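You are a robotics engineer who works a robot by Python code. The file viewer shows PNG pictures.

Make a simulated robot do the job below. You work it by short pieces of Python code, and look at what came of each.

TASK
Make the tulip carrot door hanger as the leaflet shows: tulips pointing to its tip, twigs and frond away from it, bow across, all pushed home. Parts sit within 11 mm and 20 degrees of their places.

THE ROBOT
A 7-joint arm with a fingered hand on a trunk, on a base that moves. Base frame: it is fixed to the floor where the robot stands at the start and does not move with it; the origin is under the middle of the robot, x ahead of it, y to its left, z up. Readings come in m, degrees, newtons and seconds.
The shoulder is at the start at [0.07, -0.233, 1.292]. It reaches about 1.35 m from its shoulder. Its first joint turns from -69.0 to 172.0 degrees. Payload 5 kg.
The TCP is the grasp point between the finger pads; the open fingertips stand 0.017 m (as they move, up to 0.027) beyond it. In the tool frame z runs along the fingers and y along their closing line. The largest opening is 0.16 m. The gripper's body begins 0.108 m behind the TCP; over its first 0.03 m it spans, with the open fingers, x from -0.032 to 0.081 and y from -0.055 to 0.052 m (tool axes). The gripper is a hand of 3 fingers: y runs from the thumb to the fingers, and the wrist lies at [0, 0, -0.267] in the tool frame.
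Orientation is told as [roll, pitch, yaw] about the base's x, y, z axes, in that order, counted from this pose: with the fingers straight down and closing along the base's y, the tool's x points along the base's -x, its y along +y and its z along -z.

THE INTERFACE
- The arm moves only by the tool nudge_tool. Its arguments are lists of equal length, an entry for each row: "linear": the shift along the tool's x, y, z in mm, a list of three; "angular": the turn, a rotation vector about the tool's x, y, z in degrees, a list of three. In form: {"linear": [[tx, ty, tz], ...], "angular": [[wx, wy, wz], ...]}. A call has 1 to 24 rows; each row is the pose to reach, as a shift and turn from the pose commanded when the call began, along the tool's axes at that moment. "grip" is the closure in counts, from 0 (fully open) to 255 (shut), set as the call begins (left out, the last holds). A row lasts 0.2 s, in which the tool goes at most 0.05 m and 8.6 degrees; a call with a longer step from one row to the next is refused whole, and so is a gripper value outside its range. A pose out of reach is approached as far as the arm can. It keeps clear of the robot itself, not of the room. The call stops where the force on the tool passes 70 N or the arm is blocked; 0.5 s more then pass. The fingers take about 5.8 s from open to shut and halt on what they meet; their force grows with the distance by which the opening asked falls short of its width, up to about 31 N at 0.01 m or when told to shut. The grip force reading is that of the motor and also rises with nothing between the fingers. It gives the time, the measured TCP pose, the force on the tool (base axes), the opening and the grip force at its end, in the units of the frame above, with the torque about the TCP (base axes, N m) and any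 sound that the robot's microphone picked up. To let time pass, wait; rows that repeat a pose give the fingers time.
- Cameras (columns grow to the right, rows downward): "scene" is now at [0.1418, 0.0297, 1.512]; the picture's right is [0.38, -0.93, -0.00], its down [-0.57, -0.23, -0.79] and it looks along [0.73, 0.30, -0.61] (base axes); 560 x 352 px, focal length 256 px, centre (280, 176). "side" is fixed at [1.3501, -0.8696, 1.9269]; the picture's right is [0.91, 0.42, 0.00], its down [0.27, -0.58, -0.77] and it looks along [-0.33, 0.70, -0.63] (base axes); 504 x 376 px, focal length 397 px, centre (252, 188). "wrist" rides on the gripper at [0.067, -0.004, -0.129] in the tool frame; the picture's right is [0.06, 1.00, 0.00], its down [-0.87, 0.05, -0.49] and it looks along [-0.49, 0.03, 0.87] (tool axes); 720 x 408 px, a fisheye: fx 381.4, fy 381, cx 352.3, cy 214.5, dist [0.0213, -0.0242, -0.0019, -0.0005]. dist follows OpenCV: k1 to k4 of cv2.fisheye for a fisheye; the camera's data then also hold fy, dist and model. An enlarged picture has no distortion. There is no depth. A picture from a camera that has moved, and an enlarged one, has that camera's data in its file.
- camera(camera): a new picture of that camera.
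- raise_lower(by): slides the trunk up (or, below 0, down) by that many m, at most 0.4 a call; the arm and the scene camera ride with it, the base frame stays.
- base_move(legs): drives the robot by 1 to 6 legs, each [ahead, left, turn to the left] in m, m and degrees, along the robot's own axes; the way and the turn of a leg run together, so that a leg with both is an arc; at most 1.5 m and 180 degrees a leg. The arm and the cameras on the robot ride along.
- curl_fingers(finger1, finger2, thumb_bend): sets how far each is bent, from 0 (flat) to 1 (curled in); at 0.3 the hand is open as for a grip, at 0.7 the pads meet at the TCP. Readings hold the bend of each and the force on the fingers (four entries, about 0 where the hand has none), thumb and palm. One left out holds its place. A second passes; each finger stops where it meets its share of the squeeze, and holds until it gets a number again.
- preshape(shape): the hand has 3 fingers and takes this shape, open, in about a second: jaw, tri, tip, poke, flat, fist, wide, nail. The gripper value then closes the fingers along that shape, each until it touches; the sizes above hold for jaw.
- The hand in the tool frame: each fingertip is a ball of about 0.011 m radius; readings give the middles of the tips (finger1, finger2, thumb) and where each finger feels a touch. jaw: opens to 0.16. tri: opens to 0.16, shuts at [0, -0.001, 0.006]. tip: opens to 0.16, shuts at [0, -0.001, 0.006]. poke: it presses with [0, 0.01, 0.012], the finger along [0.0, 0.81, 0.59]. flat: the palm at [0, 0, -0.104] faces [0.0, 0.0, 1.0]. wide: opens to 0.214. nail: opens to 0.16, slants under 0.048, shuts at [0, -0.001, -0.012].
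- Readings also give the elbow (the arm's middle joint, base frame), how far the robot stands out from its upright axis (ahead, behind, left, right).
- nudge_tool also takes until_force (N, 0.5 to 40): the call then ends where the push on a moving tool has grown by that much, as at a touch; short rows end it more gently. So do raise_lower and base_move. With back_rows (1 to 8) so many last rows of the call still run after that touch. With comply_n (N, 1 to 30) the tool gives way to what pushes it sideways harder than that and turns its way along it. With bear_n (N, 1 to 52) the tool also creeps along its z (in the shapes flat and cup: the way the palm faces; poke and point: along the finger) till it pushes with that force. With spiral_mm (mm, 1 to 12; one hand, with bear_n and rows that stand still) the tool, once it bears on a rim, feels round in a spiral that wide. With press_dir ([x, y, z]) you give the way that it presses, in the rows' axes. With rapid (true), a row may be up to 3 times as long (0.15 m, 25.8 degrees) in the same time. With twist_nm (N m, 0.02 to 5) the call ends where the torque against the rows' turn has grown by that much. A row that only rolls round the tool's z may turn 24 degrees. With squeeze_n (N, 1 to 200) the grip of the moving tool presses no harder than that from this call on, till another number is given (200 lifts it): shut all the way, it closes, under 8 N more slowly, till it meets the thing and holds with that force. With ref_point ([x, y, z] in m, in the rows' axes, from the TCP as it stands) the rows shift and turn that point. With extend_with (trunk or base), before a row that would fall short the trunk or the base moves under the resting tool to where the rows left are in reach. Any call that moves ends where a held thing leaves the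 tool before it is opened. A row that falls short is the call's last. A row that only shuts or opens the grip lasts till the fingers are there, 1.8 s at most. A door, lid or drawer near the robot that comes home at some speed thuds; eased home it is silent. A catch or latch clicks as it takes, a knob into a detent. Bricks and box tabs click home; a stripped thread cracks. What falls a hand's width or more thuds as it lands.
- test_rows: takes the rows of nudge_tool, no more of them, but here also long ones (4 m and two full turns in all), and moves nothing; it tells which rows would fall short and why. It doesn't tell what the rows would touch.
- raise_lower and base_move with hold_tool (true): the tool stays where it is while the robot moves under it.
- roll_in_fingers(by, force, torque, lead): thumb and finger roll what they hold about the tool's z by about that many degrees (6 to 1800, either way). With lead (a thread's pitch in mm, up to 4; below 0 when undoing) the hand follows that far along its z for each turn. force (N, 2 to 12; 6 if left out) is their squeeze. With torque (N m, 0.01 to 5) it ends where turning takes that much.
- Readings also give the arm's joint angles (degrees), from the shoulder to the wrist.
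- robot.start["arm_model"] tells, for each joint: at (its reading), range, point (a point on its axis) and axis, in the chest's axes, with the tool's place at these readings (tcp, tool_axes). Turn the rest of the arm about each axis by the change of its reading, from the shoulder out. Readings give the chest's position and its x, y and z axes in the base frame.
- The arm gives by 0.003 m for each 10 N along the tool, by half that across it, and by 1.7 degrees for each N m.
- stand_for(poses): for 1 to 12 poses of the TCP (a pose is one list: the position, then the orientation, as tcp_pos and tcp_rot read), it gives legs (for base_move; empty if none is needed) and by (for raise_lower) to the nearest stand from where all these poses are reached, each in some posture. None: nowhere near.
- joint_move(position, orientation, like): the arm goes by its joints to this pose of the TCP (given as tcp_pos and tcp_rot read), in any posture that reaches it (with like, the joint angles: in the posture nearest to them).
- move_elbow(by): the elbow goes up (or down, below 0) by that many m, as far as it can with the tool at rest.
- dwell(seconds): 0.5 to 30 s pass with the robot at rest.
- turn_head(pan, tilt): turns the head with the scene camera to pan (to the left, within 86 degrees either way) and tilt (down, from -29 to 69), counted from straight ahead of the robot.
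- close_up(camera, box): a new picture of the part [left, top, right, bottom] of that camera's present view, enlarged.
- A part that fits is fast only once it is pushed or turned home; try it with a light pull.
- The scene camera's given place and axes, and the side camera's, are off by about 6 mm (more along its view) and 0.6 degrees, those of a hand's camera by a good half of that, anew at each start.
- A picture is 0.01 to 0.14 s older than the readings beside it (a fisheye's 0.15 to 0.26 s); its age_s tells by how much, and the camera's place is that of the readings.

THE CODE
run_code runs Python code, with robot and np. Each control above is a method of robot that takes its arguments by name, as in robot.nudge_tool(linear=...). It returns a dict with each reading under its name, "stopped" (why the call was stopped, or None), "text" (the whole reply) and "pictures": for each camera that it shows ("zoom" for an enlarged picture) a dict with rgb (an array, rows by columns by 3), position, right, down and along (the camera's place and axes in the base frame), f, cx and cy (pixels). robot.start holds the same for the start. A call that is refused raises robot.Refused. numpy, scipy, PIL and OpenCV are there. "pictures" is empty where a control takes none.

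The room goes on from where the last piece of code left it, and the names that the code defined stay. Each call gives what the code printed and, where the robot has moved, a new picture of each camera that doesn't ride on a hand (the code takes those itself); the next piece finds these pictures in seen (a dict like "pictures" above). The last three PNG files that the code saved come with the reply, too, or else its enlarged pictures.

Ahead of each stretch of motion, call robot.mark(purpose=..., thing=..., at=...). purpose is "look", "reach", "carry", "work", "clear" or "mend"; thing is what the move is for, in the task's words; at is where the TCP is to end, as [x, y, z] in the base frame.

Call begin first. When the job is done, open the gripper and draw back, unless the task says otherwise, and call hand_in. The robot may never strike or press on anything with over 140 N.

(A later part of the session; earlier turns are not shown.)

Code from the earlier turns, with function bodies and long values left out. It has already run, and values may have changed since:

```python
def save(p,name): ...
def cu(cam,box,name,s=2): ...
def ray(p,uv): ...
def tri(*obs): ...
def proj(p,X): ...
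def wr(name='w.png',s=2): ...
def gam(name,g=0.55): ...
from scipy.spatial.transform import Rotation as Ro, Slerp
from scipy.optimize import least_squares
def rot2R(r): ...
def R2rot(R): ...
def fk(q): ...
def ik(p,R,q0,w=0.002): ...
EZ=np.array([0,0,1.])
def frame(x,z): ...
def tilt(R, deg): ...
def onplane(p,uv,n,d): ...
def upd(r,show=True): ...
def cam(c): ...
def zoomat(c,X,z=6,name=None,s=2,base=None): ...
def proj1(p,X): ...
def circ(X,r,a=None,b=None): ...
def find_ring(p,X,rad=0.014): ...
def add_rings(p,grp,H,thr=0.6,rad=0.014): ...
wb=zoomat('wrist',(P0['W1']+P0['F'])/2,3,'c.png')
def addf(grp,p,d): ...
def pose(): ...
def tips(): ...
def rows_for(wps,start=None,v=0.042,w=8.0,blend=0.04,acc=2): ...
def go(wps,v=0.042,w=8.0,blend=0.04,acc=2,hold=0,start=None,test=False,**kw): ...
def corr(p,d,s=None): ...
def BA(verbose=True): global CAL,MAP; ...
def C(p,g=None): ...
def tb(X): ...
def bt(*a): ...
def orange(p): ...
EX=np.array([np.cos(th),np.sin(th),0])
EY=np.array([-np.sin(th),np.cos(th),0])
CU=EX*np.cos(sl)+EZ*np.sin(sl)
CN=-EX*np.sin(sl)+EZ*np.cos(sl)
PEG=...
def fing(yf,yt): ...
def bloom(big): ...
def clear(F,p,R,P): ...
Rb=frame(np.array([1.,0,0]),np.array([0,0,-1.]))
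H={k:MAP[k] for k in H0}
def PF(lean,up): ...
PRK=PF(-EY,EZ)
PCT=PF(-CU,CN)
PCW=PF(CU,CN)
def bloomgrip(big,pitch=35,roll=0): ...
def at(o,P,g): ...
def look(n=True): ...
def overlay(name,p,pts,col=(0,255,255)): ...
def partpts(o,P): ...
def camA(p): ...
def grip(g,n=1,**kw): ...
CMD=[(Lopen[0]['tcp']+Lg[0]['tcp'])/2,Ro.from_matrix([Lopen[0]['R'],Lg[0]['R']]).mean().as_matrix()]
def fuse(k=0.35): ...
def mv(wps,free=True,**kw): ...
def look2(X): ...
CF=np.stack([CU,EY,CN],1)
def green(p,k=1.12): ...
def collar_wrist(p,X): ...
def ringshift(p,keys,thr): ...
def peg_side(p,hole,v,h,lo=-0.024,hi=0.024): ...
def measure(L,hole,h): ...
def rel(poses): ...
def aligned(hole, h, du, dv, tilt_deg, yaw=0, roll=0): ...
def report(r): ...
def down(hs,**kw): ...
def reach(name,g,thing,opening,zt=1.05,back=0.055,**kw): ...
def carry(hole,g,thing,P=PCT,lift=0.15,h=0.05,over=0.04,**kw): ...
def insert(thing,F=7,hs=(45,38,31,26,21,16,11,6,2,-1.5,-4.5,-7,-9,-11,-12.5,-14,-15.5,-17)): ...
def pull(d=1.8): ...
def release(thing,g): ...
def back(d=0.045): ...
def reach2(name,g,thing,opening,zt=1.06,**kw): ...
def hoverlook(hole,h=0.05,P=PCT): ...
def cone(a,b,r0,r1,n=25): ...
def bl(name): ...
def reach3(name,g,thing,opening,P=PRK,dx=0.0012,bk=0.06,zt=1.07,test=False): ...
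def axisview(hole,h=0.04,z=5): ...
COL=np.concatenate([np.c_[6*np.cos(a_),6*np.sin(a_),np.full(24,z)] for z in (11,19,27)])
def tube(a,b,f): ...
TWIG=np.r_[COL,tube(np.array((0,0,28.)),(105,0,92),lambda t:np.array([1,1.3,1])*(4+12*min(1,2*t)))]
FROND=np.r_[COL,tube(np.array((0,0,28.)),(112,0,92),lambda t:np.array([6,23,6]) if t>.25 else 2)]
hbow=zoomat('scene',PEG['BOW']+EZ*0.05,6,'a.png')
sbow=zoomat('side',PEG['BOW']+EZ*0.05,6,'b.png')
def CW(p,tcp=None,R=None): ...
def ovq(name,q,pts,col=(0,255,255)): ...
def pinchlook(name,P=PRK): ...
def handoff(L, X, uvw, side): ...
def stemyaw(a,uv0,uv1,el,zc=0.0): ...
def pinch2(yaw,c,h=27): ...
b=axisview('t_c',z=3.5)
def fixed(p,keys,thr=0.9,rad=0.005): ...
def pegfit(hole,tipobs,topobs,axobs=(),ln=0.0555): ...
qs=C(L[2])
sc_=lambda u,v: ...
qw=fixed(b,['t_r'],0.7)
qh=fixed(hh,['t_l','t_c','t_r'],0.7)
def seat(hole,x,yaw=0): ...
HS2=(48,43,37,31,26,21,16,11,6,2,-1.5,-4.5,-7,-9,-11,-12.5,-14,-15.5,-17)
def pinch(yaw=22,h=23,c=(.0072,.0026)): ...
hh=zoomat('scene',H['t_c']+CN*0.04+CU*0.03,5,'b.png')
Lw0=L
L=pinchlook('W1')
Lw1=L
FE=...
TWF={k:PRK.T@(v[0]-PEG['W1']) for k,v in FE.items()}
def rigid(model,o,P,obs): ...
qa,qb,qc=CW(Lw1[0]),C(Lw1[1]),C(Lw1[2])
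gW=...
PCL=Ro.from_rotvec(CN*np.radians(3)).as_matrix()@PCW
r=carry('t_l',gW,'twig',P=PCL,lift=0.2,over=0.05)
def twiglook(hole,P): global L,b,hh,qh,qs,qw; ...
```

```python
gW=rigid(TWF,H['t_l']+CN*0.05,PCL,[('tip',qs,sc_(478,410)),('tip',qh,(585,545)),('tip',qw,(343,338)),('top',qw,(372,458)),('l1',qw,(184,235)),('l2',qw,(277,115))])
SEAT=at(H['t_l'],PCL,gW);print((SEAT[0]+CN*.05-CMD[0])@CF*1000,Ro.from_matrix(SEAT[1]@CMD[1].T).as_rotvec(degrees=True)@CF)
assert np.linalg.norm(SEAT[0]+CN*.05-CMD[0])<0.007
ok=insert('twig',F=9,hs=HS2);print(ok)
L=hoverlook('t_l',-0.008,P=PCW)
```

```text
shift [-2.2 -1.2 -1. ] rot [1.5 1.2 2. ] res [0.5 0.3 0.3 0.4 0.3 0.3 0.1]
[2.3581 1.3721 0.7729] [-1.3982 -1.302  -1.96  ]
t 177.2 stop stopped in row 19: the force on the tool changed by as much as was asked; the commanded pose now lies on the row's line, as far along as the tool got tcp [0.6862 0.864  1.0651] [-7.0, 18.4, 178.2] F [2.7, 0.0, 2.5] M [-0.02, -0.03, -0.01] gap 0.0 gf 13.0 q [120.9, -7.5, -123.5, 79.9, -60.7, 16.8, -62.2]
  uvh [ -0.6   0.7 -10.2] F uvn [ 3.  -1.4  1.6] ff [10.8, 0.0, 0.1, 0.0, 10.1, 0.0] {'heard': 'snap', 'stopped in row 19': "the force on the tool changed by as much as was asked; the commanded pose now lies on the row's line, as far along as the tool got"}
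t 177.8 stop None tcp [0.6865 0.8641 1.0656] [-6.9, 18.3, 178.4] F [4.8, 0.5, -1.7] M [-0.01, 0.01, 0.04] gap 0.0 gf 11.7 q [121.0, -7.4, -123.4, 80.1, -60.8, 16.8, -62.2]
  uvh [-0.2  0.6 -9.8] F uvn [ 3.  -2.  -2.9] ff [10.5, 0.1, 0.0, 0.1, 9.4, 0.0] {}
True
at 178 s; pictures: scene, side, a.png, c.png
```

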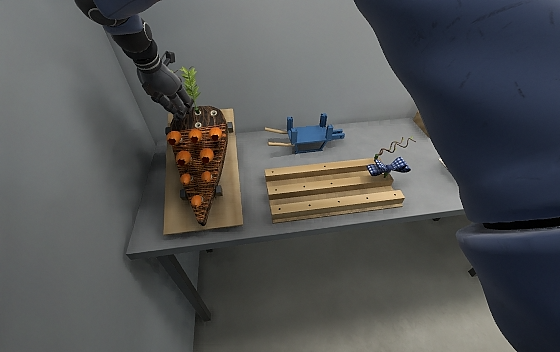

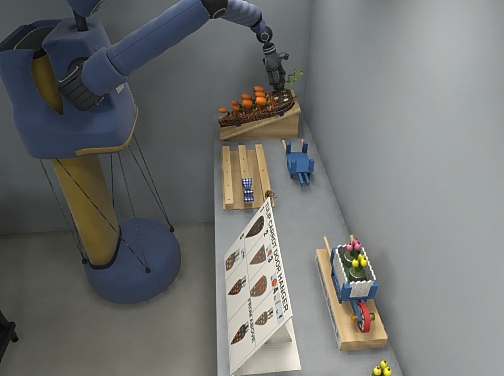

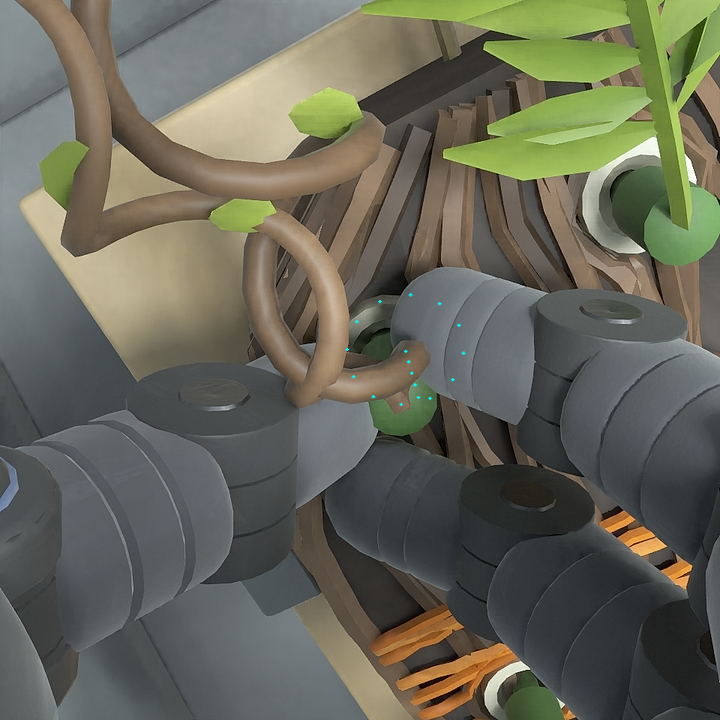

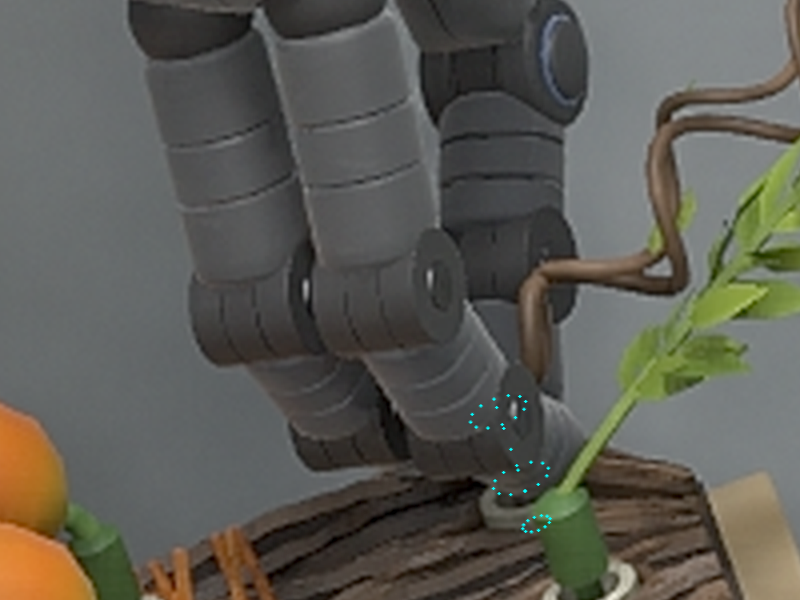

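```python
q=C(hbow);s_=C(sbow)
print('width',[tb(onplane(s_,u,EZ,z)) for u,z in [((484,425),.965),((603,421),.965),((467,271),.965),((582,267),.965),((488,552),.935),((609,548),.935),((503,395),.947),((567,395),.947)]])
for nm,x,pts in [('far',.8305,[(388,288),(370,308),(678,256),(270,372),(305,347),(727,305)]),('near',.7915,[(450,392),(428,410),(455,436),(745,356),(753,368),(802,410),(720,447),(320,475),(350,490),(350,453)]),('knot',.8,[(527,415),(572,405),(520,446),(556,443)]),('knot far',.8215,[(510,352),(552,350)])]:
    print(nm,[tb(onplane(q,u,EX,x))[1:].tolist() for u in pts])
def bowpts():
    P=[]
    for sg in(1,-1):
        for t in np.linspace(0,1,12):
            w_=8+11.5*min(1,t*1.2)
            for y in np.linspace(-w_,w_,7):
                P+= [(sg*(8+28*t),y,45+24*t),(sg*(8+48*t),y,42+5*t),(sg*(8+48*t),y,36-6*t),(sg*(8+36*t),y,40+18*t)]
    return np.array(P)
BW=bowpts();BWr=PEG['BOW']*1000+BW@PRK.T
for yaw in (15,21,28):
    p,R=at(PEG['W2'],PRK,pinch(yaw))
    print(yaw,[clear(fing(m,m+1),p*1000,R,BWr) for m in (26,23,21,14)])
```

```text
width [array([ 792.2, -268.2,  965. ]), array([ 829.9, -269.4,  965. ]), array([ 791.8, -189.1,  965. ]), array([ 829.6, -190.1,  965. ]), array([ 791.3, -294.8,  935. ]), array([ 829.5, -296.1,  935. ]), array([ 800.5, -232.2,  947. ]), array([ 821.1, -233.9,  947. ])]
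far [[-194.1, 963.5], [-191.1, 956.8], [-274.5, 963.7], [-168.7, 936.9], [-176.3, 944.9], [-295.9, 943.3]]
near [[-193.8, 963.3], [-189.7, 957.6], [-200.2, 946.7], [-272.7, 964.4], [-276.7, 959.6], [-297.2, 941.5], [-278.5, 930.7], [-166.3, 937.7], [-176.4, 930.6], [-172.5, 944.8]]
knot [[-225.1, 942.2], [-236.9, 944.1], [-226.9, 930.5], [-237.1, 930.1]]
knot far [[-229.8, 943.9], [-241.9, 942.9]]
15 [array([12.3,  4.6, 88.8]), array([13.5,  5.5, 86.3]), array([14.3,  5.7, 84.4]), array([16.7,  6.7, 77.4])]
21 [array([ 9.8,  8.5, 87.7]), array([11. ,  8.8, 85.3]), array([11.7,  9.1, 83.7]), array([13.7, 10.1, 78.1])]
28 [array([ 7.3, 13.9, 86. ]), array([ 8.4, 14.2, 83.8]), array([ 9.1, 14.4, 82.4]), array([10.5, 15.4, 77.5])]
at 178 s; pictures: none, as the robot has not moved
```

```python
release('twig',217)
gp=pinch(21,23,(.0074,.0026))
p,R=at(PEG['W2'],PRK,gp);p0,R_0=CMD
wps=[(p0+CN*0.08-CU*0.012,R_0),(p+EZ*0.18,R),(p+EZ*0.02,R)]
robot.mark(purpose='reach',thing='twig',at=list(p))
mv(wps,blend=[0.03,0.06],w=8.4,v=0.046,test=True)
r=mv(wps,blend=[0.03,0.06],w=8.4,v=0.046,grip=210)
L=pinchlook('W2')
ovq('a.png',CW(L[0]),np.array([PEG['W2']+PRK@v for v in TWF.values()]),(255,255,0))
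hh=zoomat('scene',H['t_c']+CN*0.04+CU*0.03,5,'b.png');gam('b.png',.75)
overlay('b.png',hh,np.array([H['t_l']-CN*.0075+PCW@v for v in TWF.values()]),(255,0,0))
```

```text
t 179.4 stop None tcp [0.6865 0.8644 1.0659] [-6.9, 18.3, 178.4] F [-0.6, 0.7, -0.5] M [0.02, 0.0, -0.01] gap 0.0252 gf 0.1 q [120.9, -7.4, -123.5, 80.0, -60.8, 16.8, -62.3]
  tips [[15.7, 24.2, 6.1], [-14.5, 21.5, 6.1], [0.2, -24.3, 4.3]] ff [0.0, 0.0, 0.0, 0.0, 0.0, 0.1]
None
21 every row is in reach
fingertips at the last pose, as now bent (base frame): [[0.866, 0.232, 0.941], [0.865, 0.262, 0.941], [0.912, 0.254, 0.942]]
t 184.1 stop None tcp [0.8884 0.2509 0.947 ] [0.0, -0.1, 99.3] F [0.5, 0.3, -0.4] M [0.01, -0.01, 0.01] gap 0.0289 gf 0.0 q [118.3, 51.8, -129.8, 103.0, -69.7, 12.5, -21.9]
  rows 21 err mm [-0.9  0.1  1.5] deg [-0.   -0.1  -0.12]
at 184 s; pictures: scene, side, c.png, a.png, b.png
```

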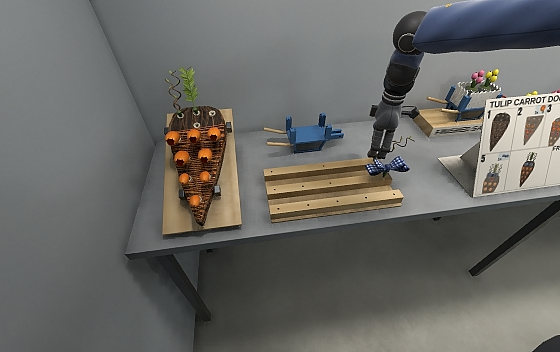

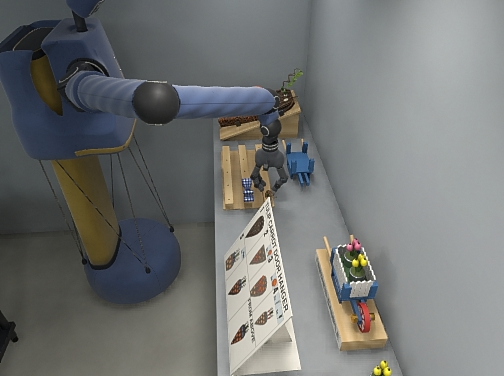

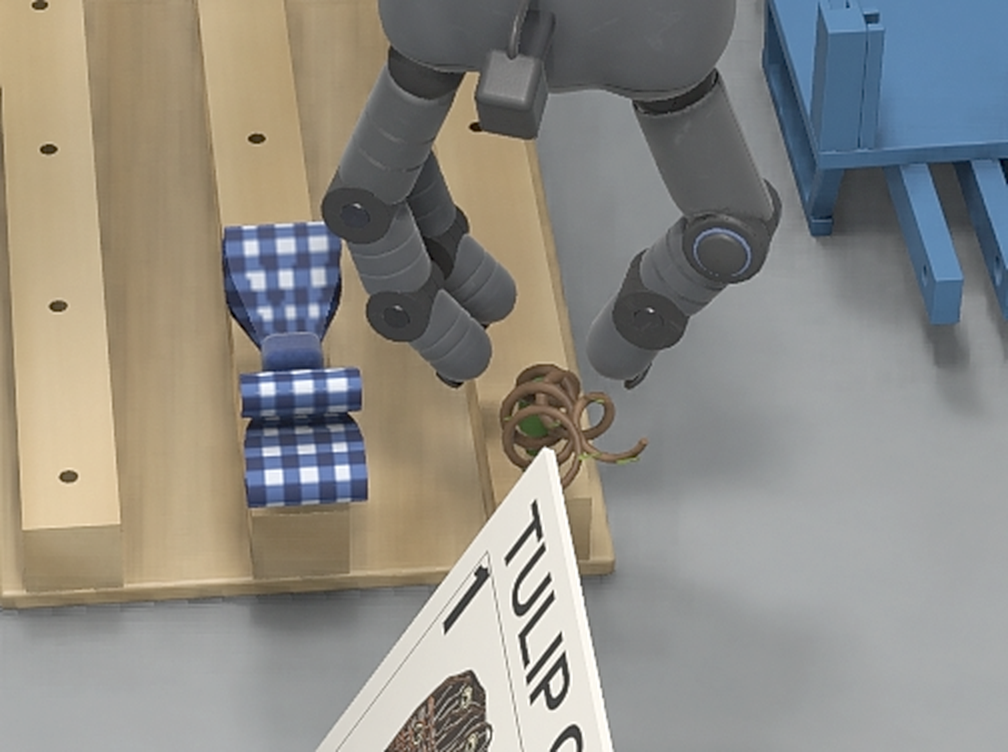

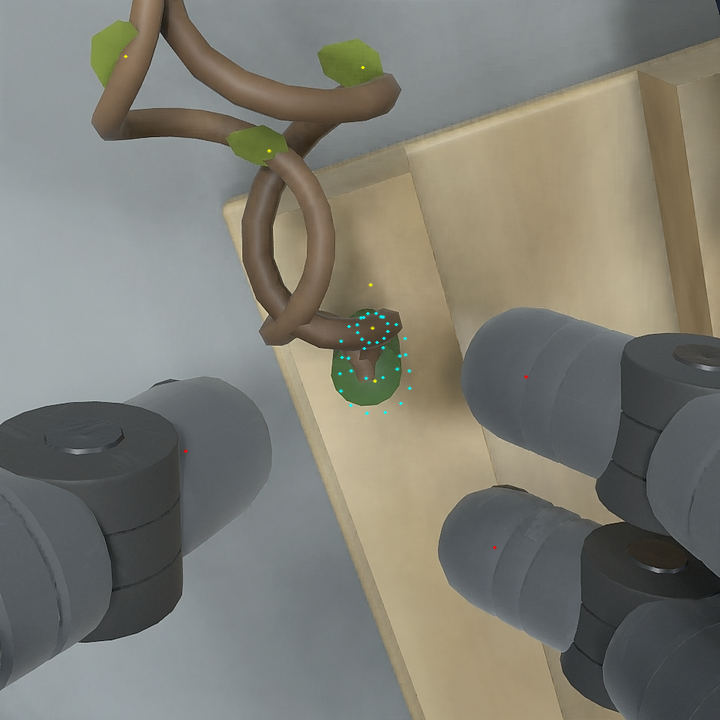

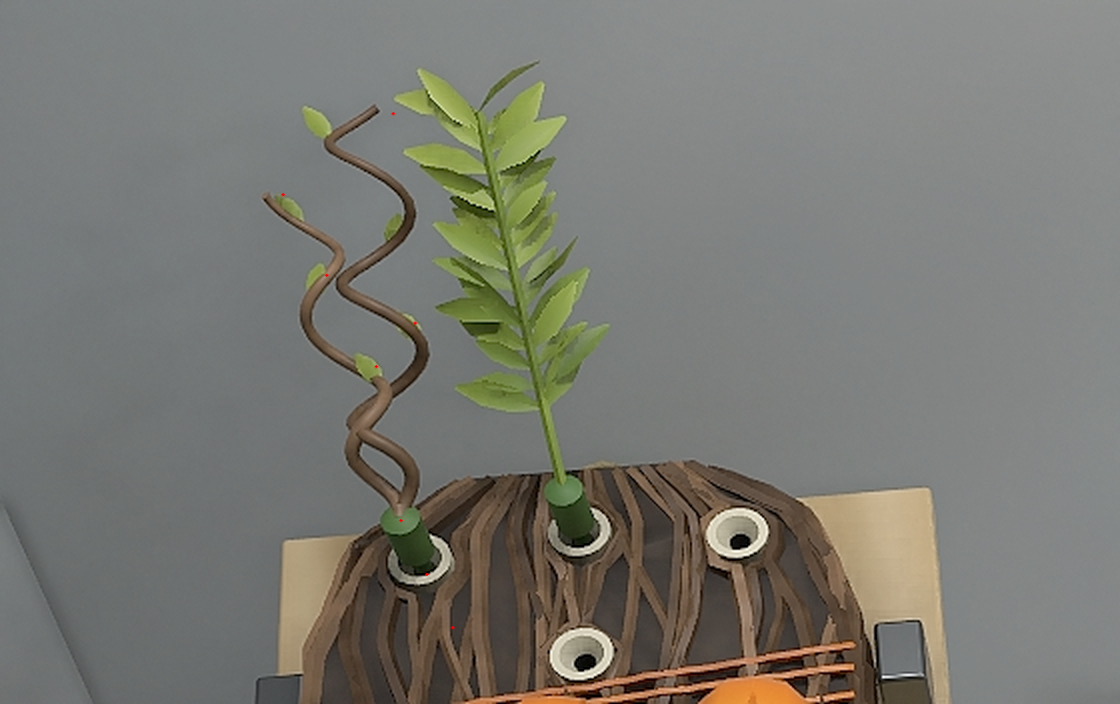

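```python
d=handoff(L,PEG['W2']+EZ*0.027,(366,372),{0:(462,353),1:(487,295),2:(619,350)})
CMD[0]=CMD[0]+d
p,R=at(PEG['W2'],PRK,gp)
r=mv([(p,R)],v=0.012,acc=1,free=False,grip=218,hold=1)
L=pinchlook('W2');Lw0=L
```

```text
hand off [-1.2  2.  -0.1] [-0.21  0.08 -0.01 -0.12  0.08  0.17  0.66 -0.12 -0.2   0.11 -0.01]
t 185.3 stop None tcp [0.8895 0.2495 0.9261] [0.0, -0.1, 99.3] F [0.1, 0.4, 0.7] M [0.0, -0.02, -0.02] gap 0.0223 gf 0.0 q [116.5, 51.9, -129.9, 102.4, -68.5, 11.4, -22.3]
  rows 4 err mm [-0.7 -1.7  0.6] deg [-0.   -0.1  -0.12]
at 185 s; pictures: scene, side, a.png, b.png, c.png
```

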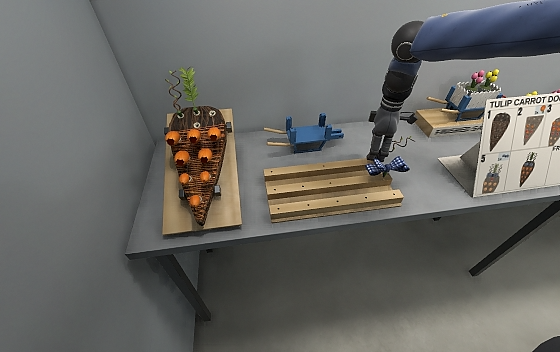

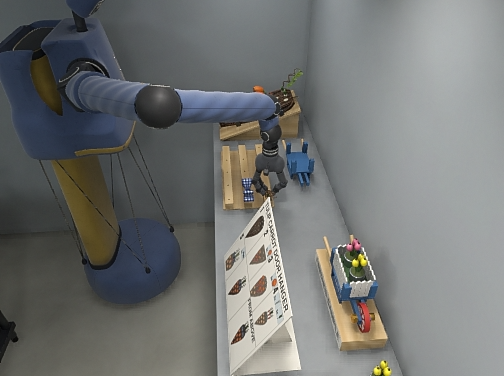

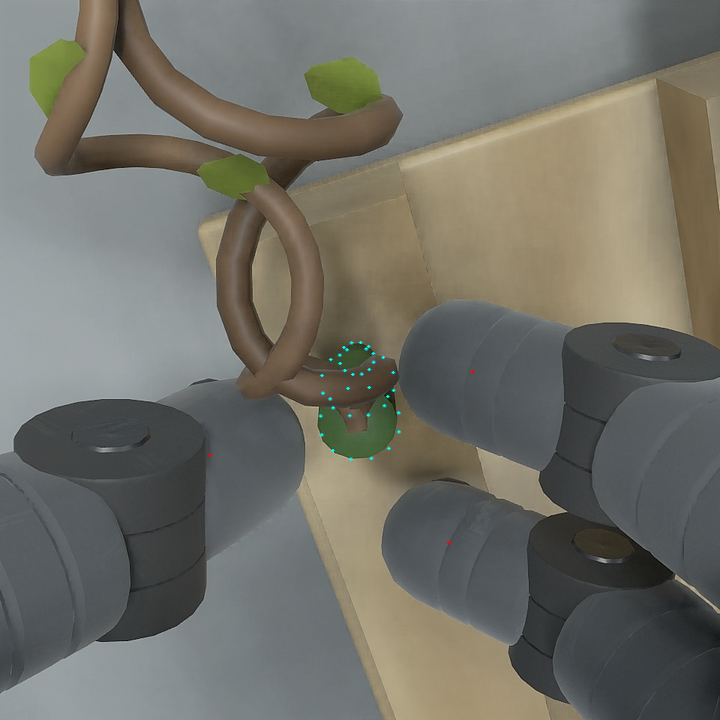

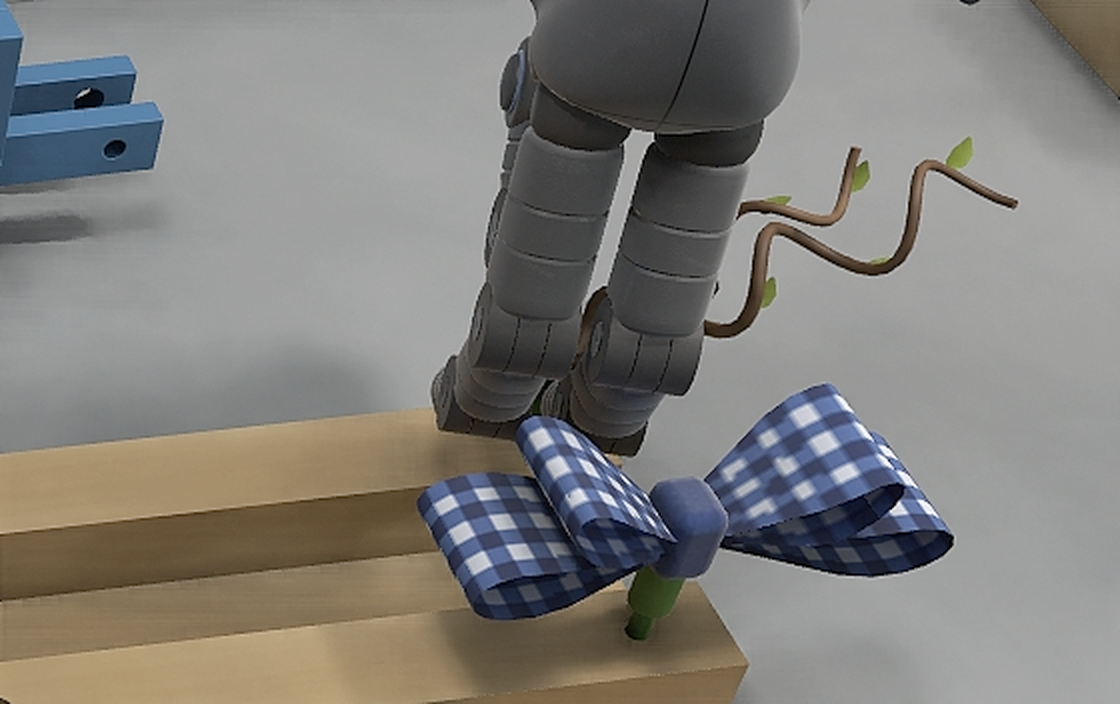

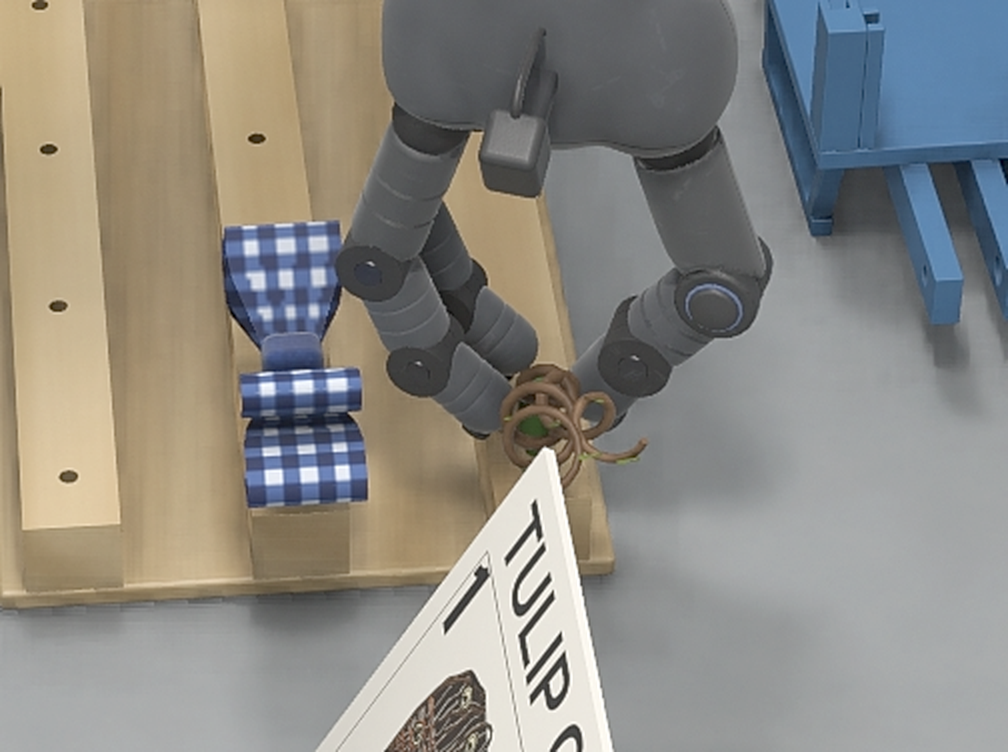

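```python
r=grip(255,squeeze_n=12);print(r.get('touch'),r['bend'],r.get('mean force'))
ff=r['finger forces'];tc=r.get('touch')
if ff[0]>4 and ff[4]>4 and abs(tc[0][0]-0.0085)<0.002 and abs(tc[2][0]-0.002)<0.002:
    carry('t_r',gW,'twig',P=PCW,lift=0.17,over=0.04,v=0.045,test=True)
    r=carry('t_r',gW,'twig',P=PCW,lift=0.17,over=0.04,v=0.045)
    twiglook('t_r',PCW)
else: L=pinchlook('W2')
```

```text
t 186.8 stop None tcp [0.8895 0.2493 0.926 ] [0.0, -0.1, 99.3] F [-0.7, -0.7, 0.4] M [-0.03, -0.01, 0.02] gap 0.0019 gf 12.0 q [116.5, 51.8, -129.9, 102.4, -68.5, 11.4, -22.3]
  tips [[15.6, 15.0, 5.5], [-15.0, 3.7, 3.4], [0.0, -11.5, 3.6]] ff [8.4, 0.0, 0.0, 0.0, 8.7, 0.1]
[[0.009, 0.0085, 0.0065], None, [0.0023, -0.0019, 0.0032]] [0.68, 0.73, 0.7] [-0.18, -0.22, 0.01]
19 every row is in reach
fingertips at the last pose, as now bent (base frame): [[0.737, 0.752, 1.119], [0.708, 0.764, 1.114], [0.723, 0.778, 1.119]]
t 191.1 stop None tcp [0.7199 0.7661 1.1233] [-7.6, 17.7, 175.0] F [0.1, -1.1, 0.0] M [0.03, 0.03, -0.02] gap 0.0003 gf 12.1 q [124.6, 3.8, -119.9, 90.2, -64.8, 15.0, -61.7]
  rows 19 err mm [-0.6 -1.3  1.3] deg [-0.23 -0.14  0.24]
[8.7, 0.0, 0.0, 0.0, 9.4, 0.0] [[0.0147, 0.0133, 0.007], [-0.0154, 0.0035, 0.0043], [-0.0001, -0.0098, 0.0036]] None
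wrist 1 [[0.7, 3.9, 0.3]]
scene 2 [[0.2, 0.4, 0.3], [0.1, 0.1, 0.1]]
at 191 s; pictures: scene, side, c.png, a.png, b.png
```

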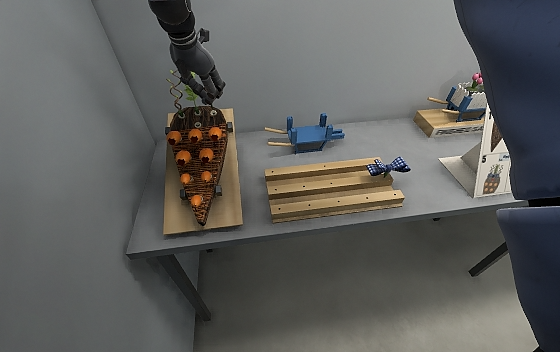

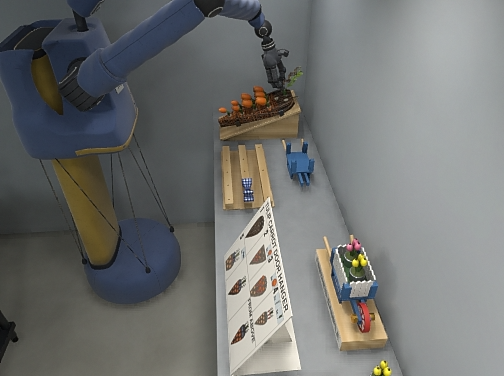

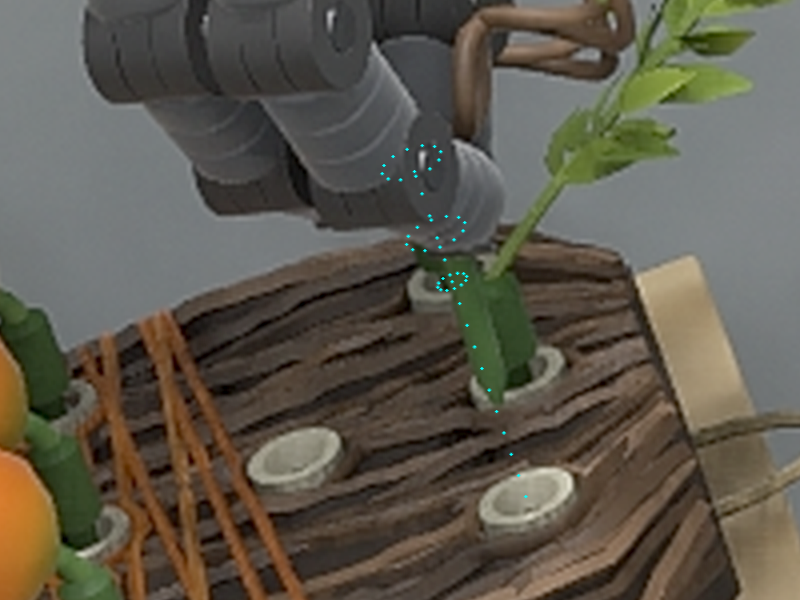

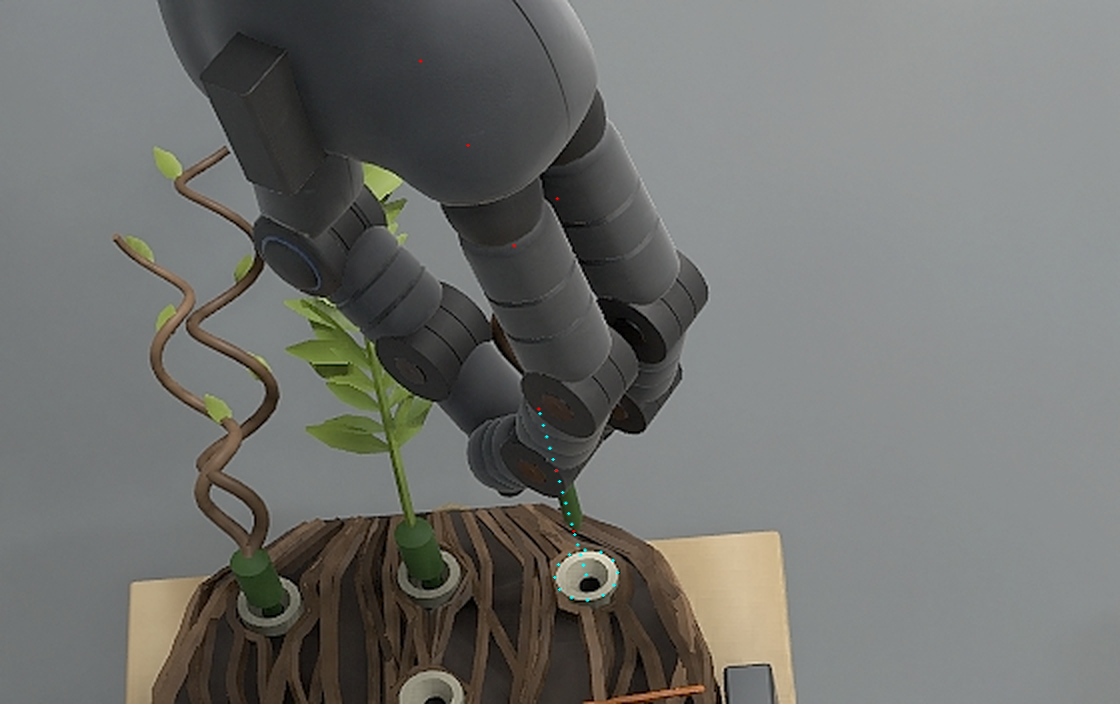

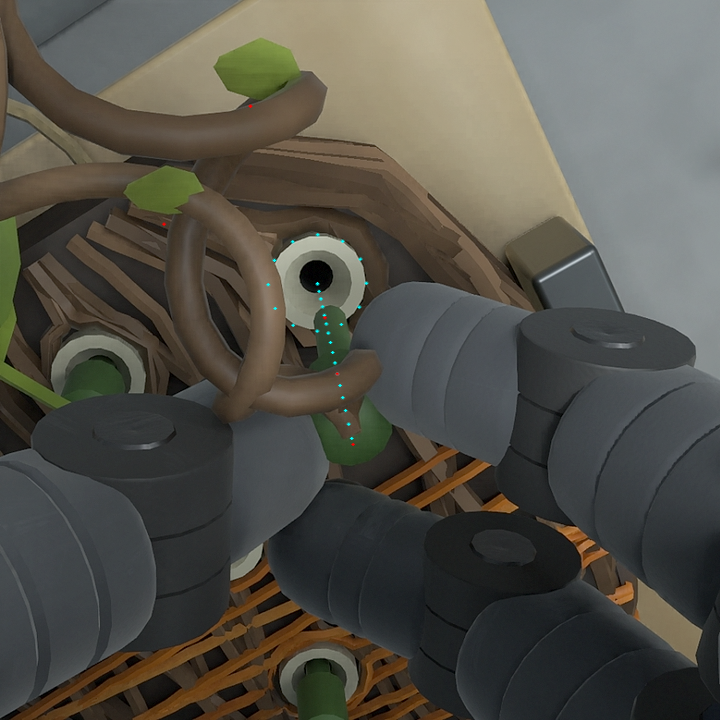

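```python
gW2=rigid(TWF,H['t_r']+CN*0.05,PCW,[('tip',qs,sc_(498,405)),('tip',qh,(578,531)),('tip',qw,(329,308)),('top',qw,(351,425)),('l1',qw,(164,190)),('l2',qw,(257,69))])
SEAT=at(H['t_r'],PCW,gW2);print((SEAT[0]+CN*.05-CMD[0])@CF*1000,Ro.from_matrix(SEAT[1]@CMD[1].T).as_rotvec(degrees=True)@CF)
assert np.linalg.norm(SEAT[0]+CN*.05-CMD[0])<0.007
ok=insert('twig',F=9,hs=HS2+(-18.5,-20));print(ok)
L=hoverlook('t_r',-0.008,P=PCW)
```

```text
shift [ 2.2 -1.  -0.2] rot [-0.3  1.3 -1.4] res [0.6 0.4 0.4 0.5 0.2 0.3 0.1]
[-2.4751  0.8882  0.2152] [ 0.2852 -1.3465  1.4049]
t 195.2 stop stopped in row 18: the force on the tool changed by as much as was asked; the commanded pose now lies on the row's line, as far along as the tool got tcp [0.7377 0.7766 1.0647] [-8.6, 19.1, 176.5] F [0.1, -1.6, 2.4] M [0.0, 0.0, -0.02] gap 0.0014 gf 12.2 q [120.6, 3.3, -121.8, 89.6, -62.1, 9.6, -63.0]
  uvh [  1.7  -1.6 -11.4] F uvn [ 0.1 -1.4  2.5] ff [9.5, 0.0, 0.1, 0.0, 9.8, 0.0] {'heard': 'snap', 'stopped in row 18': "the force on the tool changed by as much as was asked; the commanded pose now lies on the row's line, as far along as the tool got"}
t 196.3 stop None tcp [0.7368 0.7754 1.0662] [-8.6, 19.1, 176.5] F [1.5, -0.1, -2.1] M [-0.01, 0.01, -0.02] gap 0.0004 gf 12.4 q [120.7, 3.5, -121.7, 89.8, -62.1, 9.6, -62.9]
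  uvh [ 1.  -2.2 -9.5] F uvn [ 0.2 -1.1 -2.4] ff [6.6, 0.0, 0.0, 0.0, 5.8, 0.0] {}
True
at 196 s; pictures: scene, side, a.png, c.png
```

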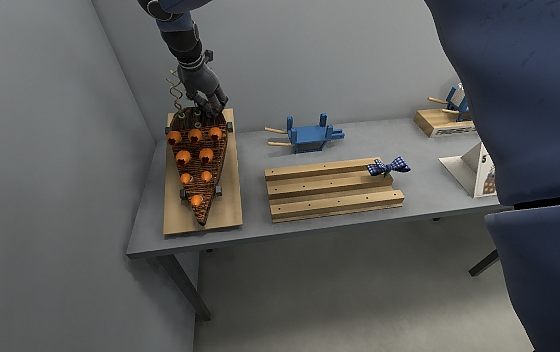

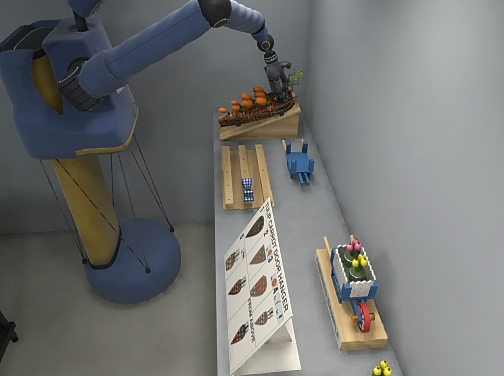

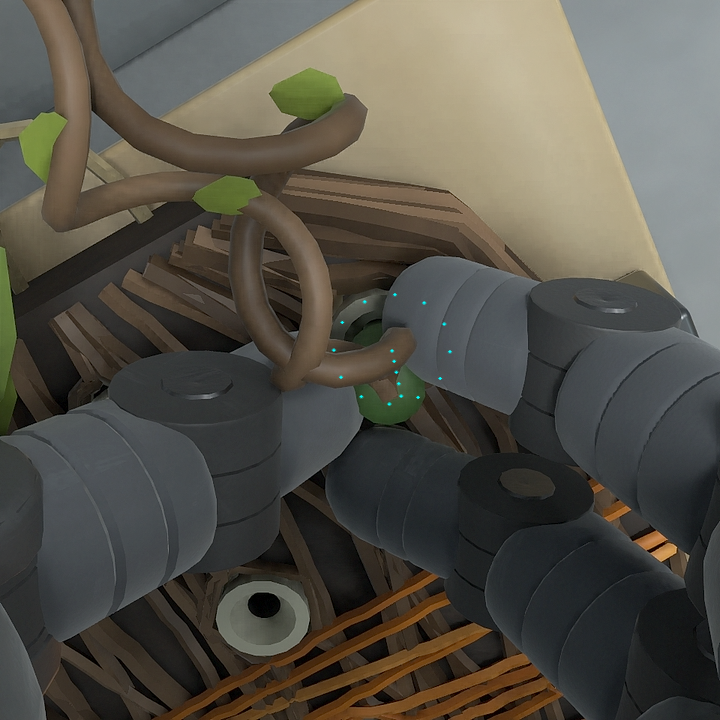

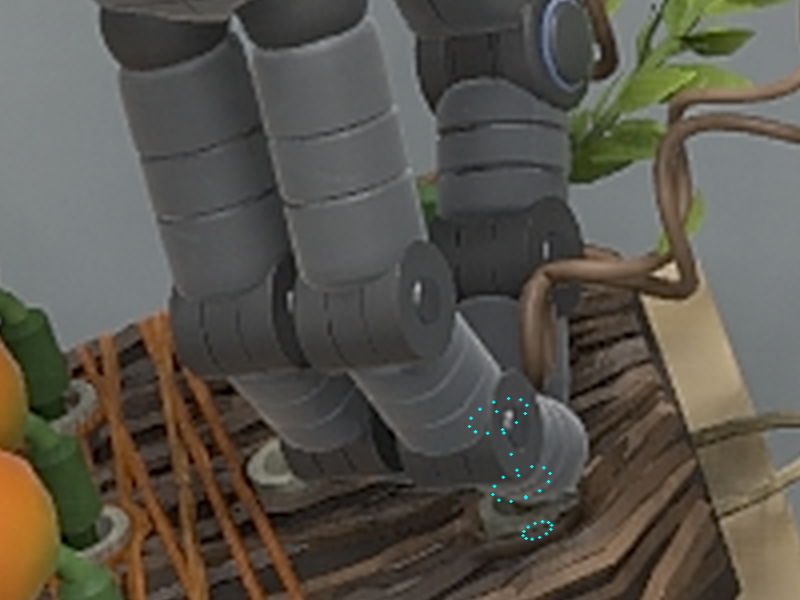

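```python
PCB=PF(-EY,CN)
def bowgrip(roll=0,h=40,yc=0.0012):
    R=Ro.from_euler('x',-roll,degrees=True).as_matrix()@Rb
    return np.array([0,0,h/1000])-R@np.array([0,yc,.0055]),R
OBST=np.concatenate([(H[k]-CN*.0075)*1000+np.r_[bloom(1),COL]@PCT.T for k in('u_l','u_c','u_r')])
OB2=np.concatenate([(H[k]-CN*.0075)*1000+N@PCW.T for k,N in(('t_l',TWIG),('t_c',FROND),('t_r',TWIG))])
for roll in (0,4,8,12):
    p,R=at(H['bow']-CN*.0075,PCB,bowgrip(roll))
    print(roll,[(m,clear(fing(m,m+1),p*1000,R,OBST).min(),clear(fing(m,m+1),p*1000,R,OB2).min()) for m in (18,24,28,33)])
p,R=at(H['bow']+CN*.05,PCB,bowgrip(5));mv([(p,R)],test=True)
```

```text
0 [(18, np.float64(5.5), np.float64(13.7)), (24, np.float64(2.2), np.float64(8.8)), (28, np.float64(0.3), np.float64(5.9)), (33, np.float64(-2.0), np.float64(3.1))]
4 [(18, np.float64(7.7), np.float64(12.9)), (24, np.float64(4.7), np.float64(7.7)), (28, np.float64(2.9), np.float64(4.4)), (33, np.float64(0.9), np.float64(1.0))]
8 [(18, np.float64(10.1), np.float64(12.1)), (24, np.float64(7.5), np.float64(6.8)), (28, np.float64(5.7), np.float64(3.2)), (33, np.float64(4.0), np.float64(-0.9))]
12 [(18, np.float64(12.6), np.float64(11.0)), (24, np.float64(10.2), np.float64(5.9)), (28, np.float64(8.8), np.float64(2.3)), (33, np.float64(6.5), np.float64(-2.3))]
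10 every row is in reach
fingertips at the last pose, as now bent (base frame): [[0.661, 0.761, 1.116], [0.653, 0.791, 1.12], [0.673, 0.786, 1.123]]
at 196 s; pictures: scene, side
```

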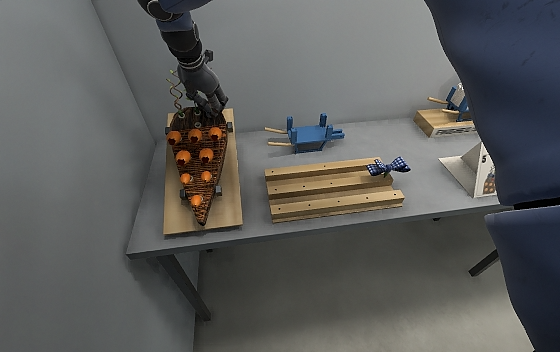

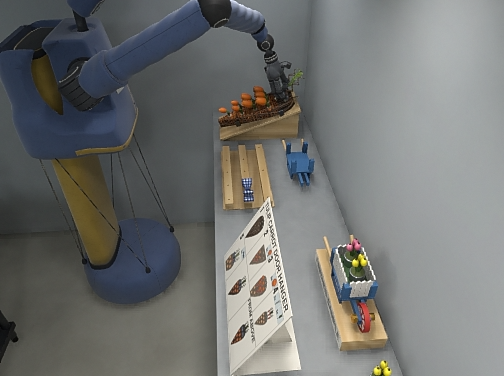

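```python
release('twig',219)
gB=bowgrip(4)
p,R=at(PEG['BOW']-EY*0.001+EX*0.0005,PRK,gB);p0,R_0=CMD
wps=[(p0+CN*0.08-CU*0.014,R_0),(p+EZ*0.16,R),(p+EZ*0.045,R)]
robot.mark(purpose='reach',thing='bow',at=list(p))
mv(wps,blend=[0.03,0.06],w=8.4,v=0.046,test=True)
r=mv(wps,blend=[0.03,0.06],w=8.4,v=0.046,grip=205)
L=pinchlook('BOW')
KN=np.array([(a,b_,h) for a in(-.008,.008) for b_ in(-.0105,.0105) for h in(.028,.049)])
ovq('a.png',CW(L[0]),PEG['BOW']+KN@PRK.T,(255,255,0))
hh=zoomat('scene',H['t_c']+CN*0.04+CU*0.03,5,'b.png');gam('b.png',.75)
overlay('b.png',hh,np.array([H['t_r']-CN*.0075+PCW@v for v in TWF.values()]),(255,0,0))
```

```text
t 197.8 stop None tcp [0.7362 0.774  1.0676] [-8.7, 19.1, 176.5] F [-1.0, -3.7, 0.7] M [0.03, -0.02, 0.07] gap 0.0213 gf 0.0 q [120.8, 3.5, -121.7, 90.0, -62.1, 9.6, -62.9]
  tips [[15.5, 22.5, 5.9], [-14.9, 20.9, 5.7], [0.2, -21.2, 4.2]] ff [0.0, 0.0, 0.1, 0.0, 3.9, 0.0]
None
18 every row is in reach
fingertips at the last pose, as now bent (base frame): [[0.809, 0.179, 0.986], [0.795, 0.206, 0.985], [0.839, 0.214, 0.985]]
t 201.9 stop None tcp [0.8211 0.2019 0.9903] [4.1, 0.3, 120.3] F [0.5, 0.2, 0.4] M [-0.01, -0.01, -0.02] gap 0.0312 gf 0.0 q [126.9, 55.3, -133.8, 111.8, -74.4, 16.6, -40.5]
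  rows 18 err mm [-0.8 -1.7  2.9] deg [-0.1   0.31 -0.1 ]
at 202 s; pictures: scene, side, c.png, a.png, b.png
```

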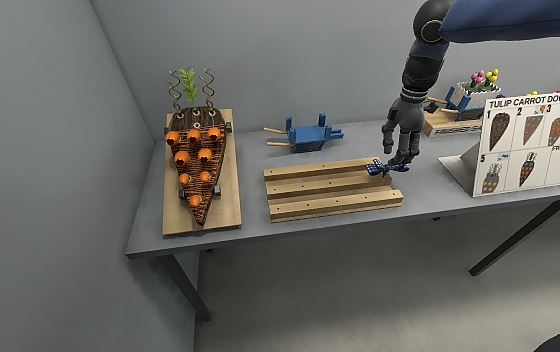

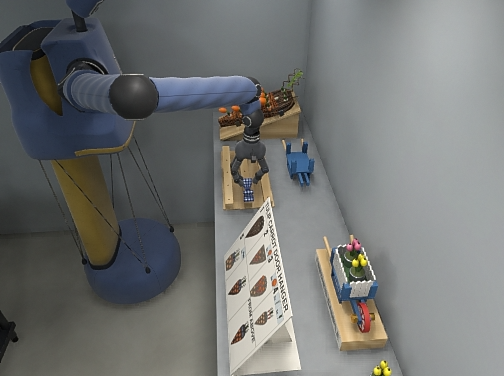

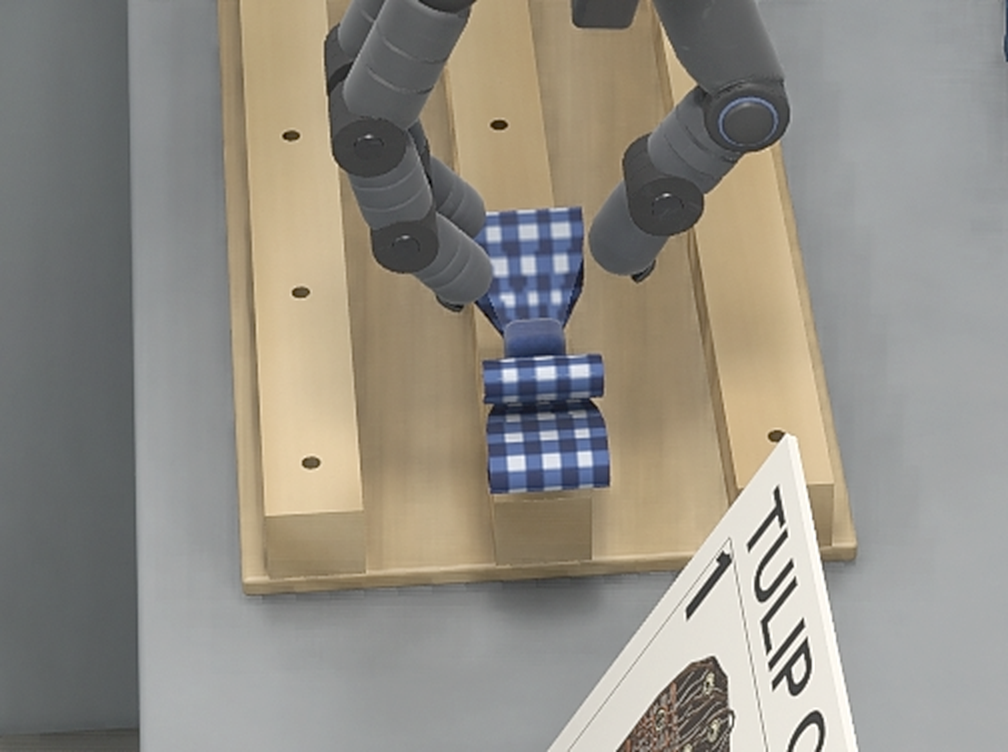

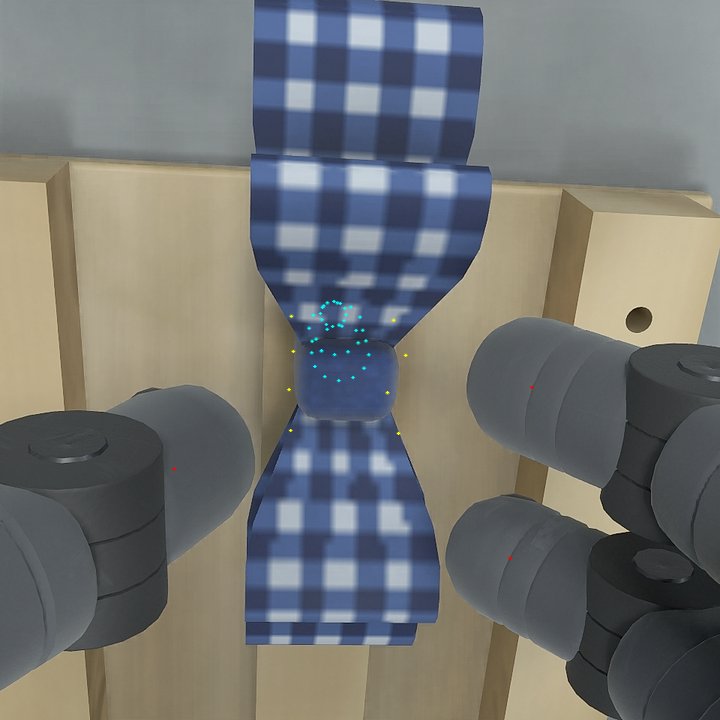

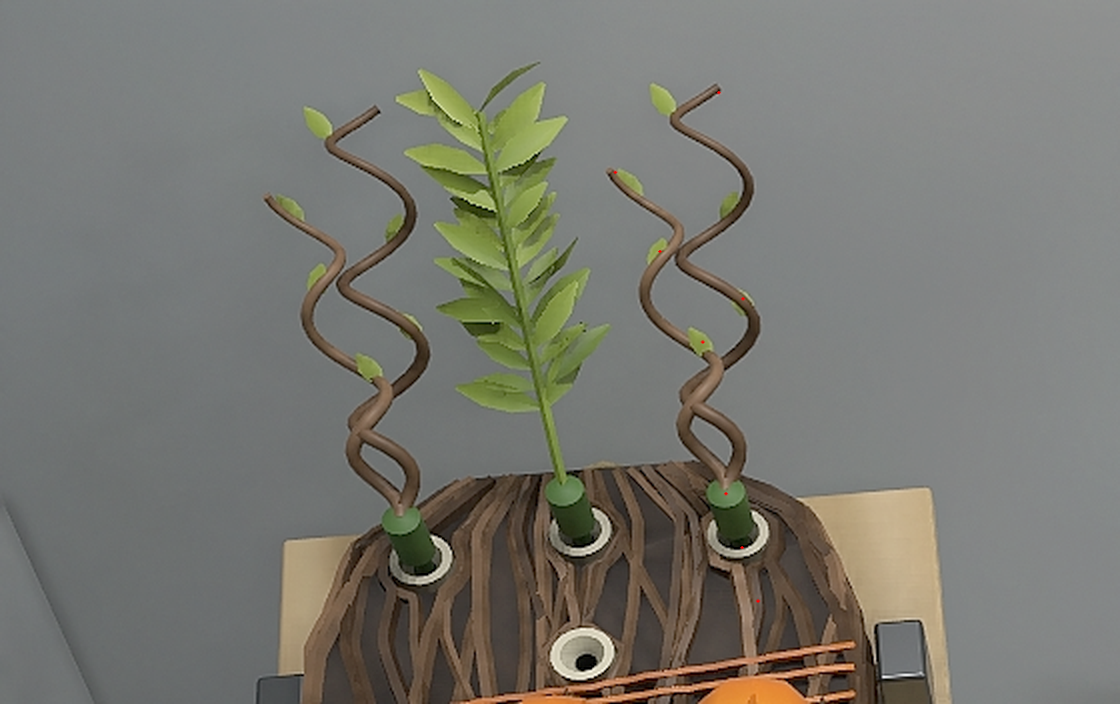

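```python
CMD[0]=CMD[0]+EY*0.001+EZ*0.001
p,R=at(PEG['BOW']-EY*0.0003+EX*0.0003,PRK,gB)
r=mv([(p,R)],v=0.014,acc=2,free=False,grip=188)
L=pinchlook('BOW');ovq('a.png',CW(L[0]),PEG['BOW']+KN@PRK.T,(255,255,0))
```

```text
t 203.5 stop None tcp [0.8218 0.2037 0.9432] [4.0, 0.3, 120.3] F [-0.1, -0.7, 0.8] M [0.02, 0.0, 0.0] gap 0.0411 gf 0.0 q [122.9, 55.2, -134.8, 111.4, -70.9, 13.4, -40.1]
  rows 6 err mm [ 0.9 -1.2  0.8] deg [ 0.    0.31 -0.1 ]
at 204 s; pictures: scene, side, b.png, c.png, a.png
```

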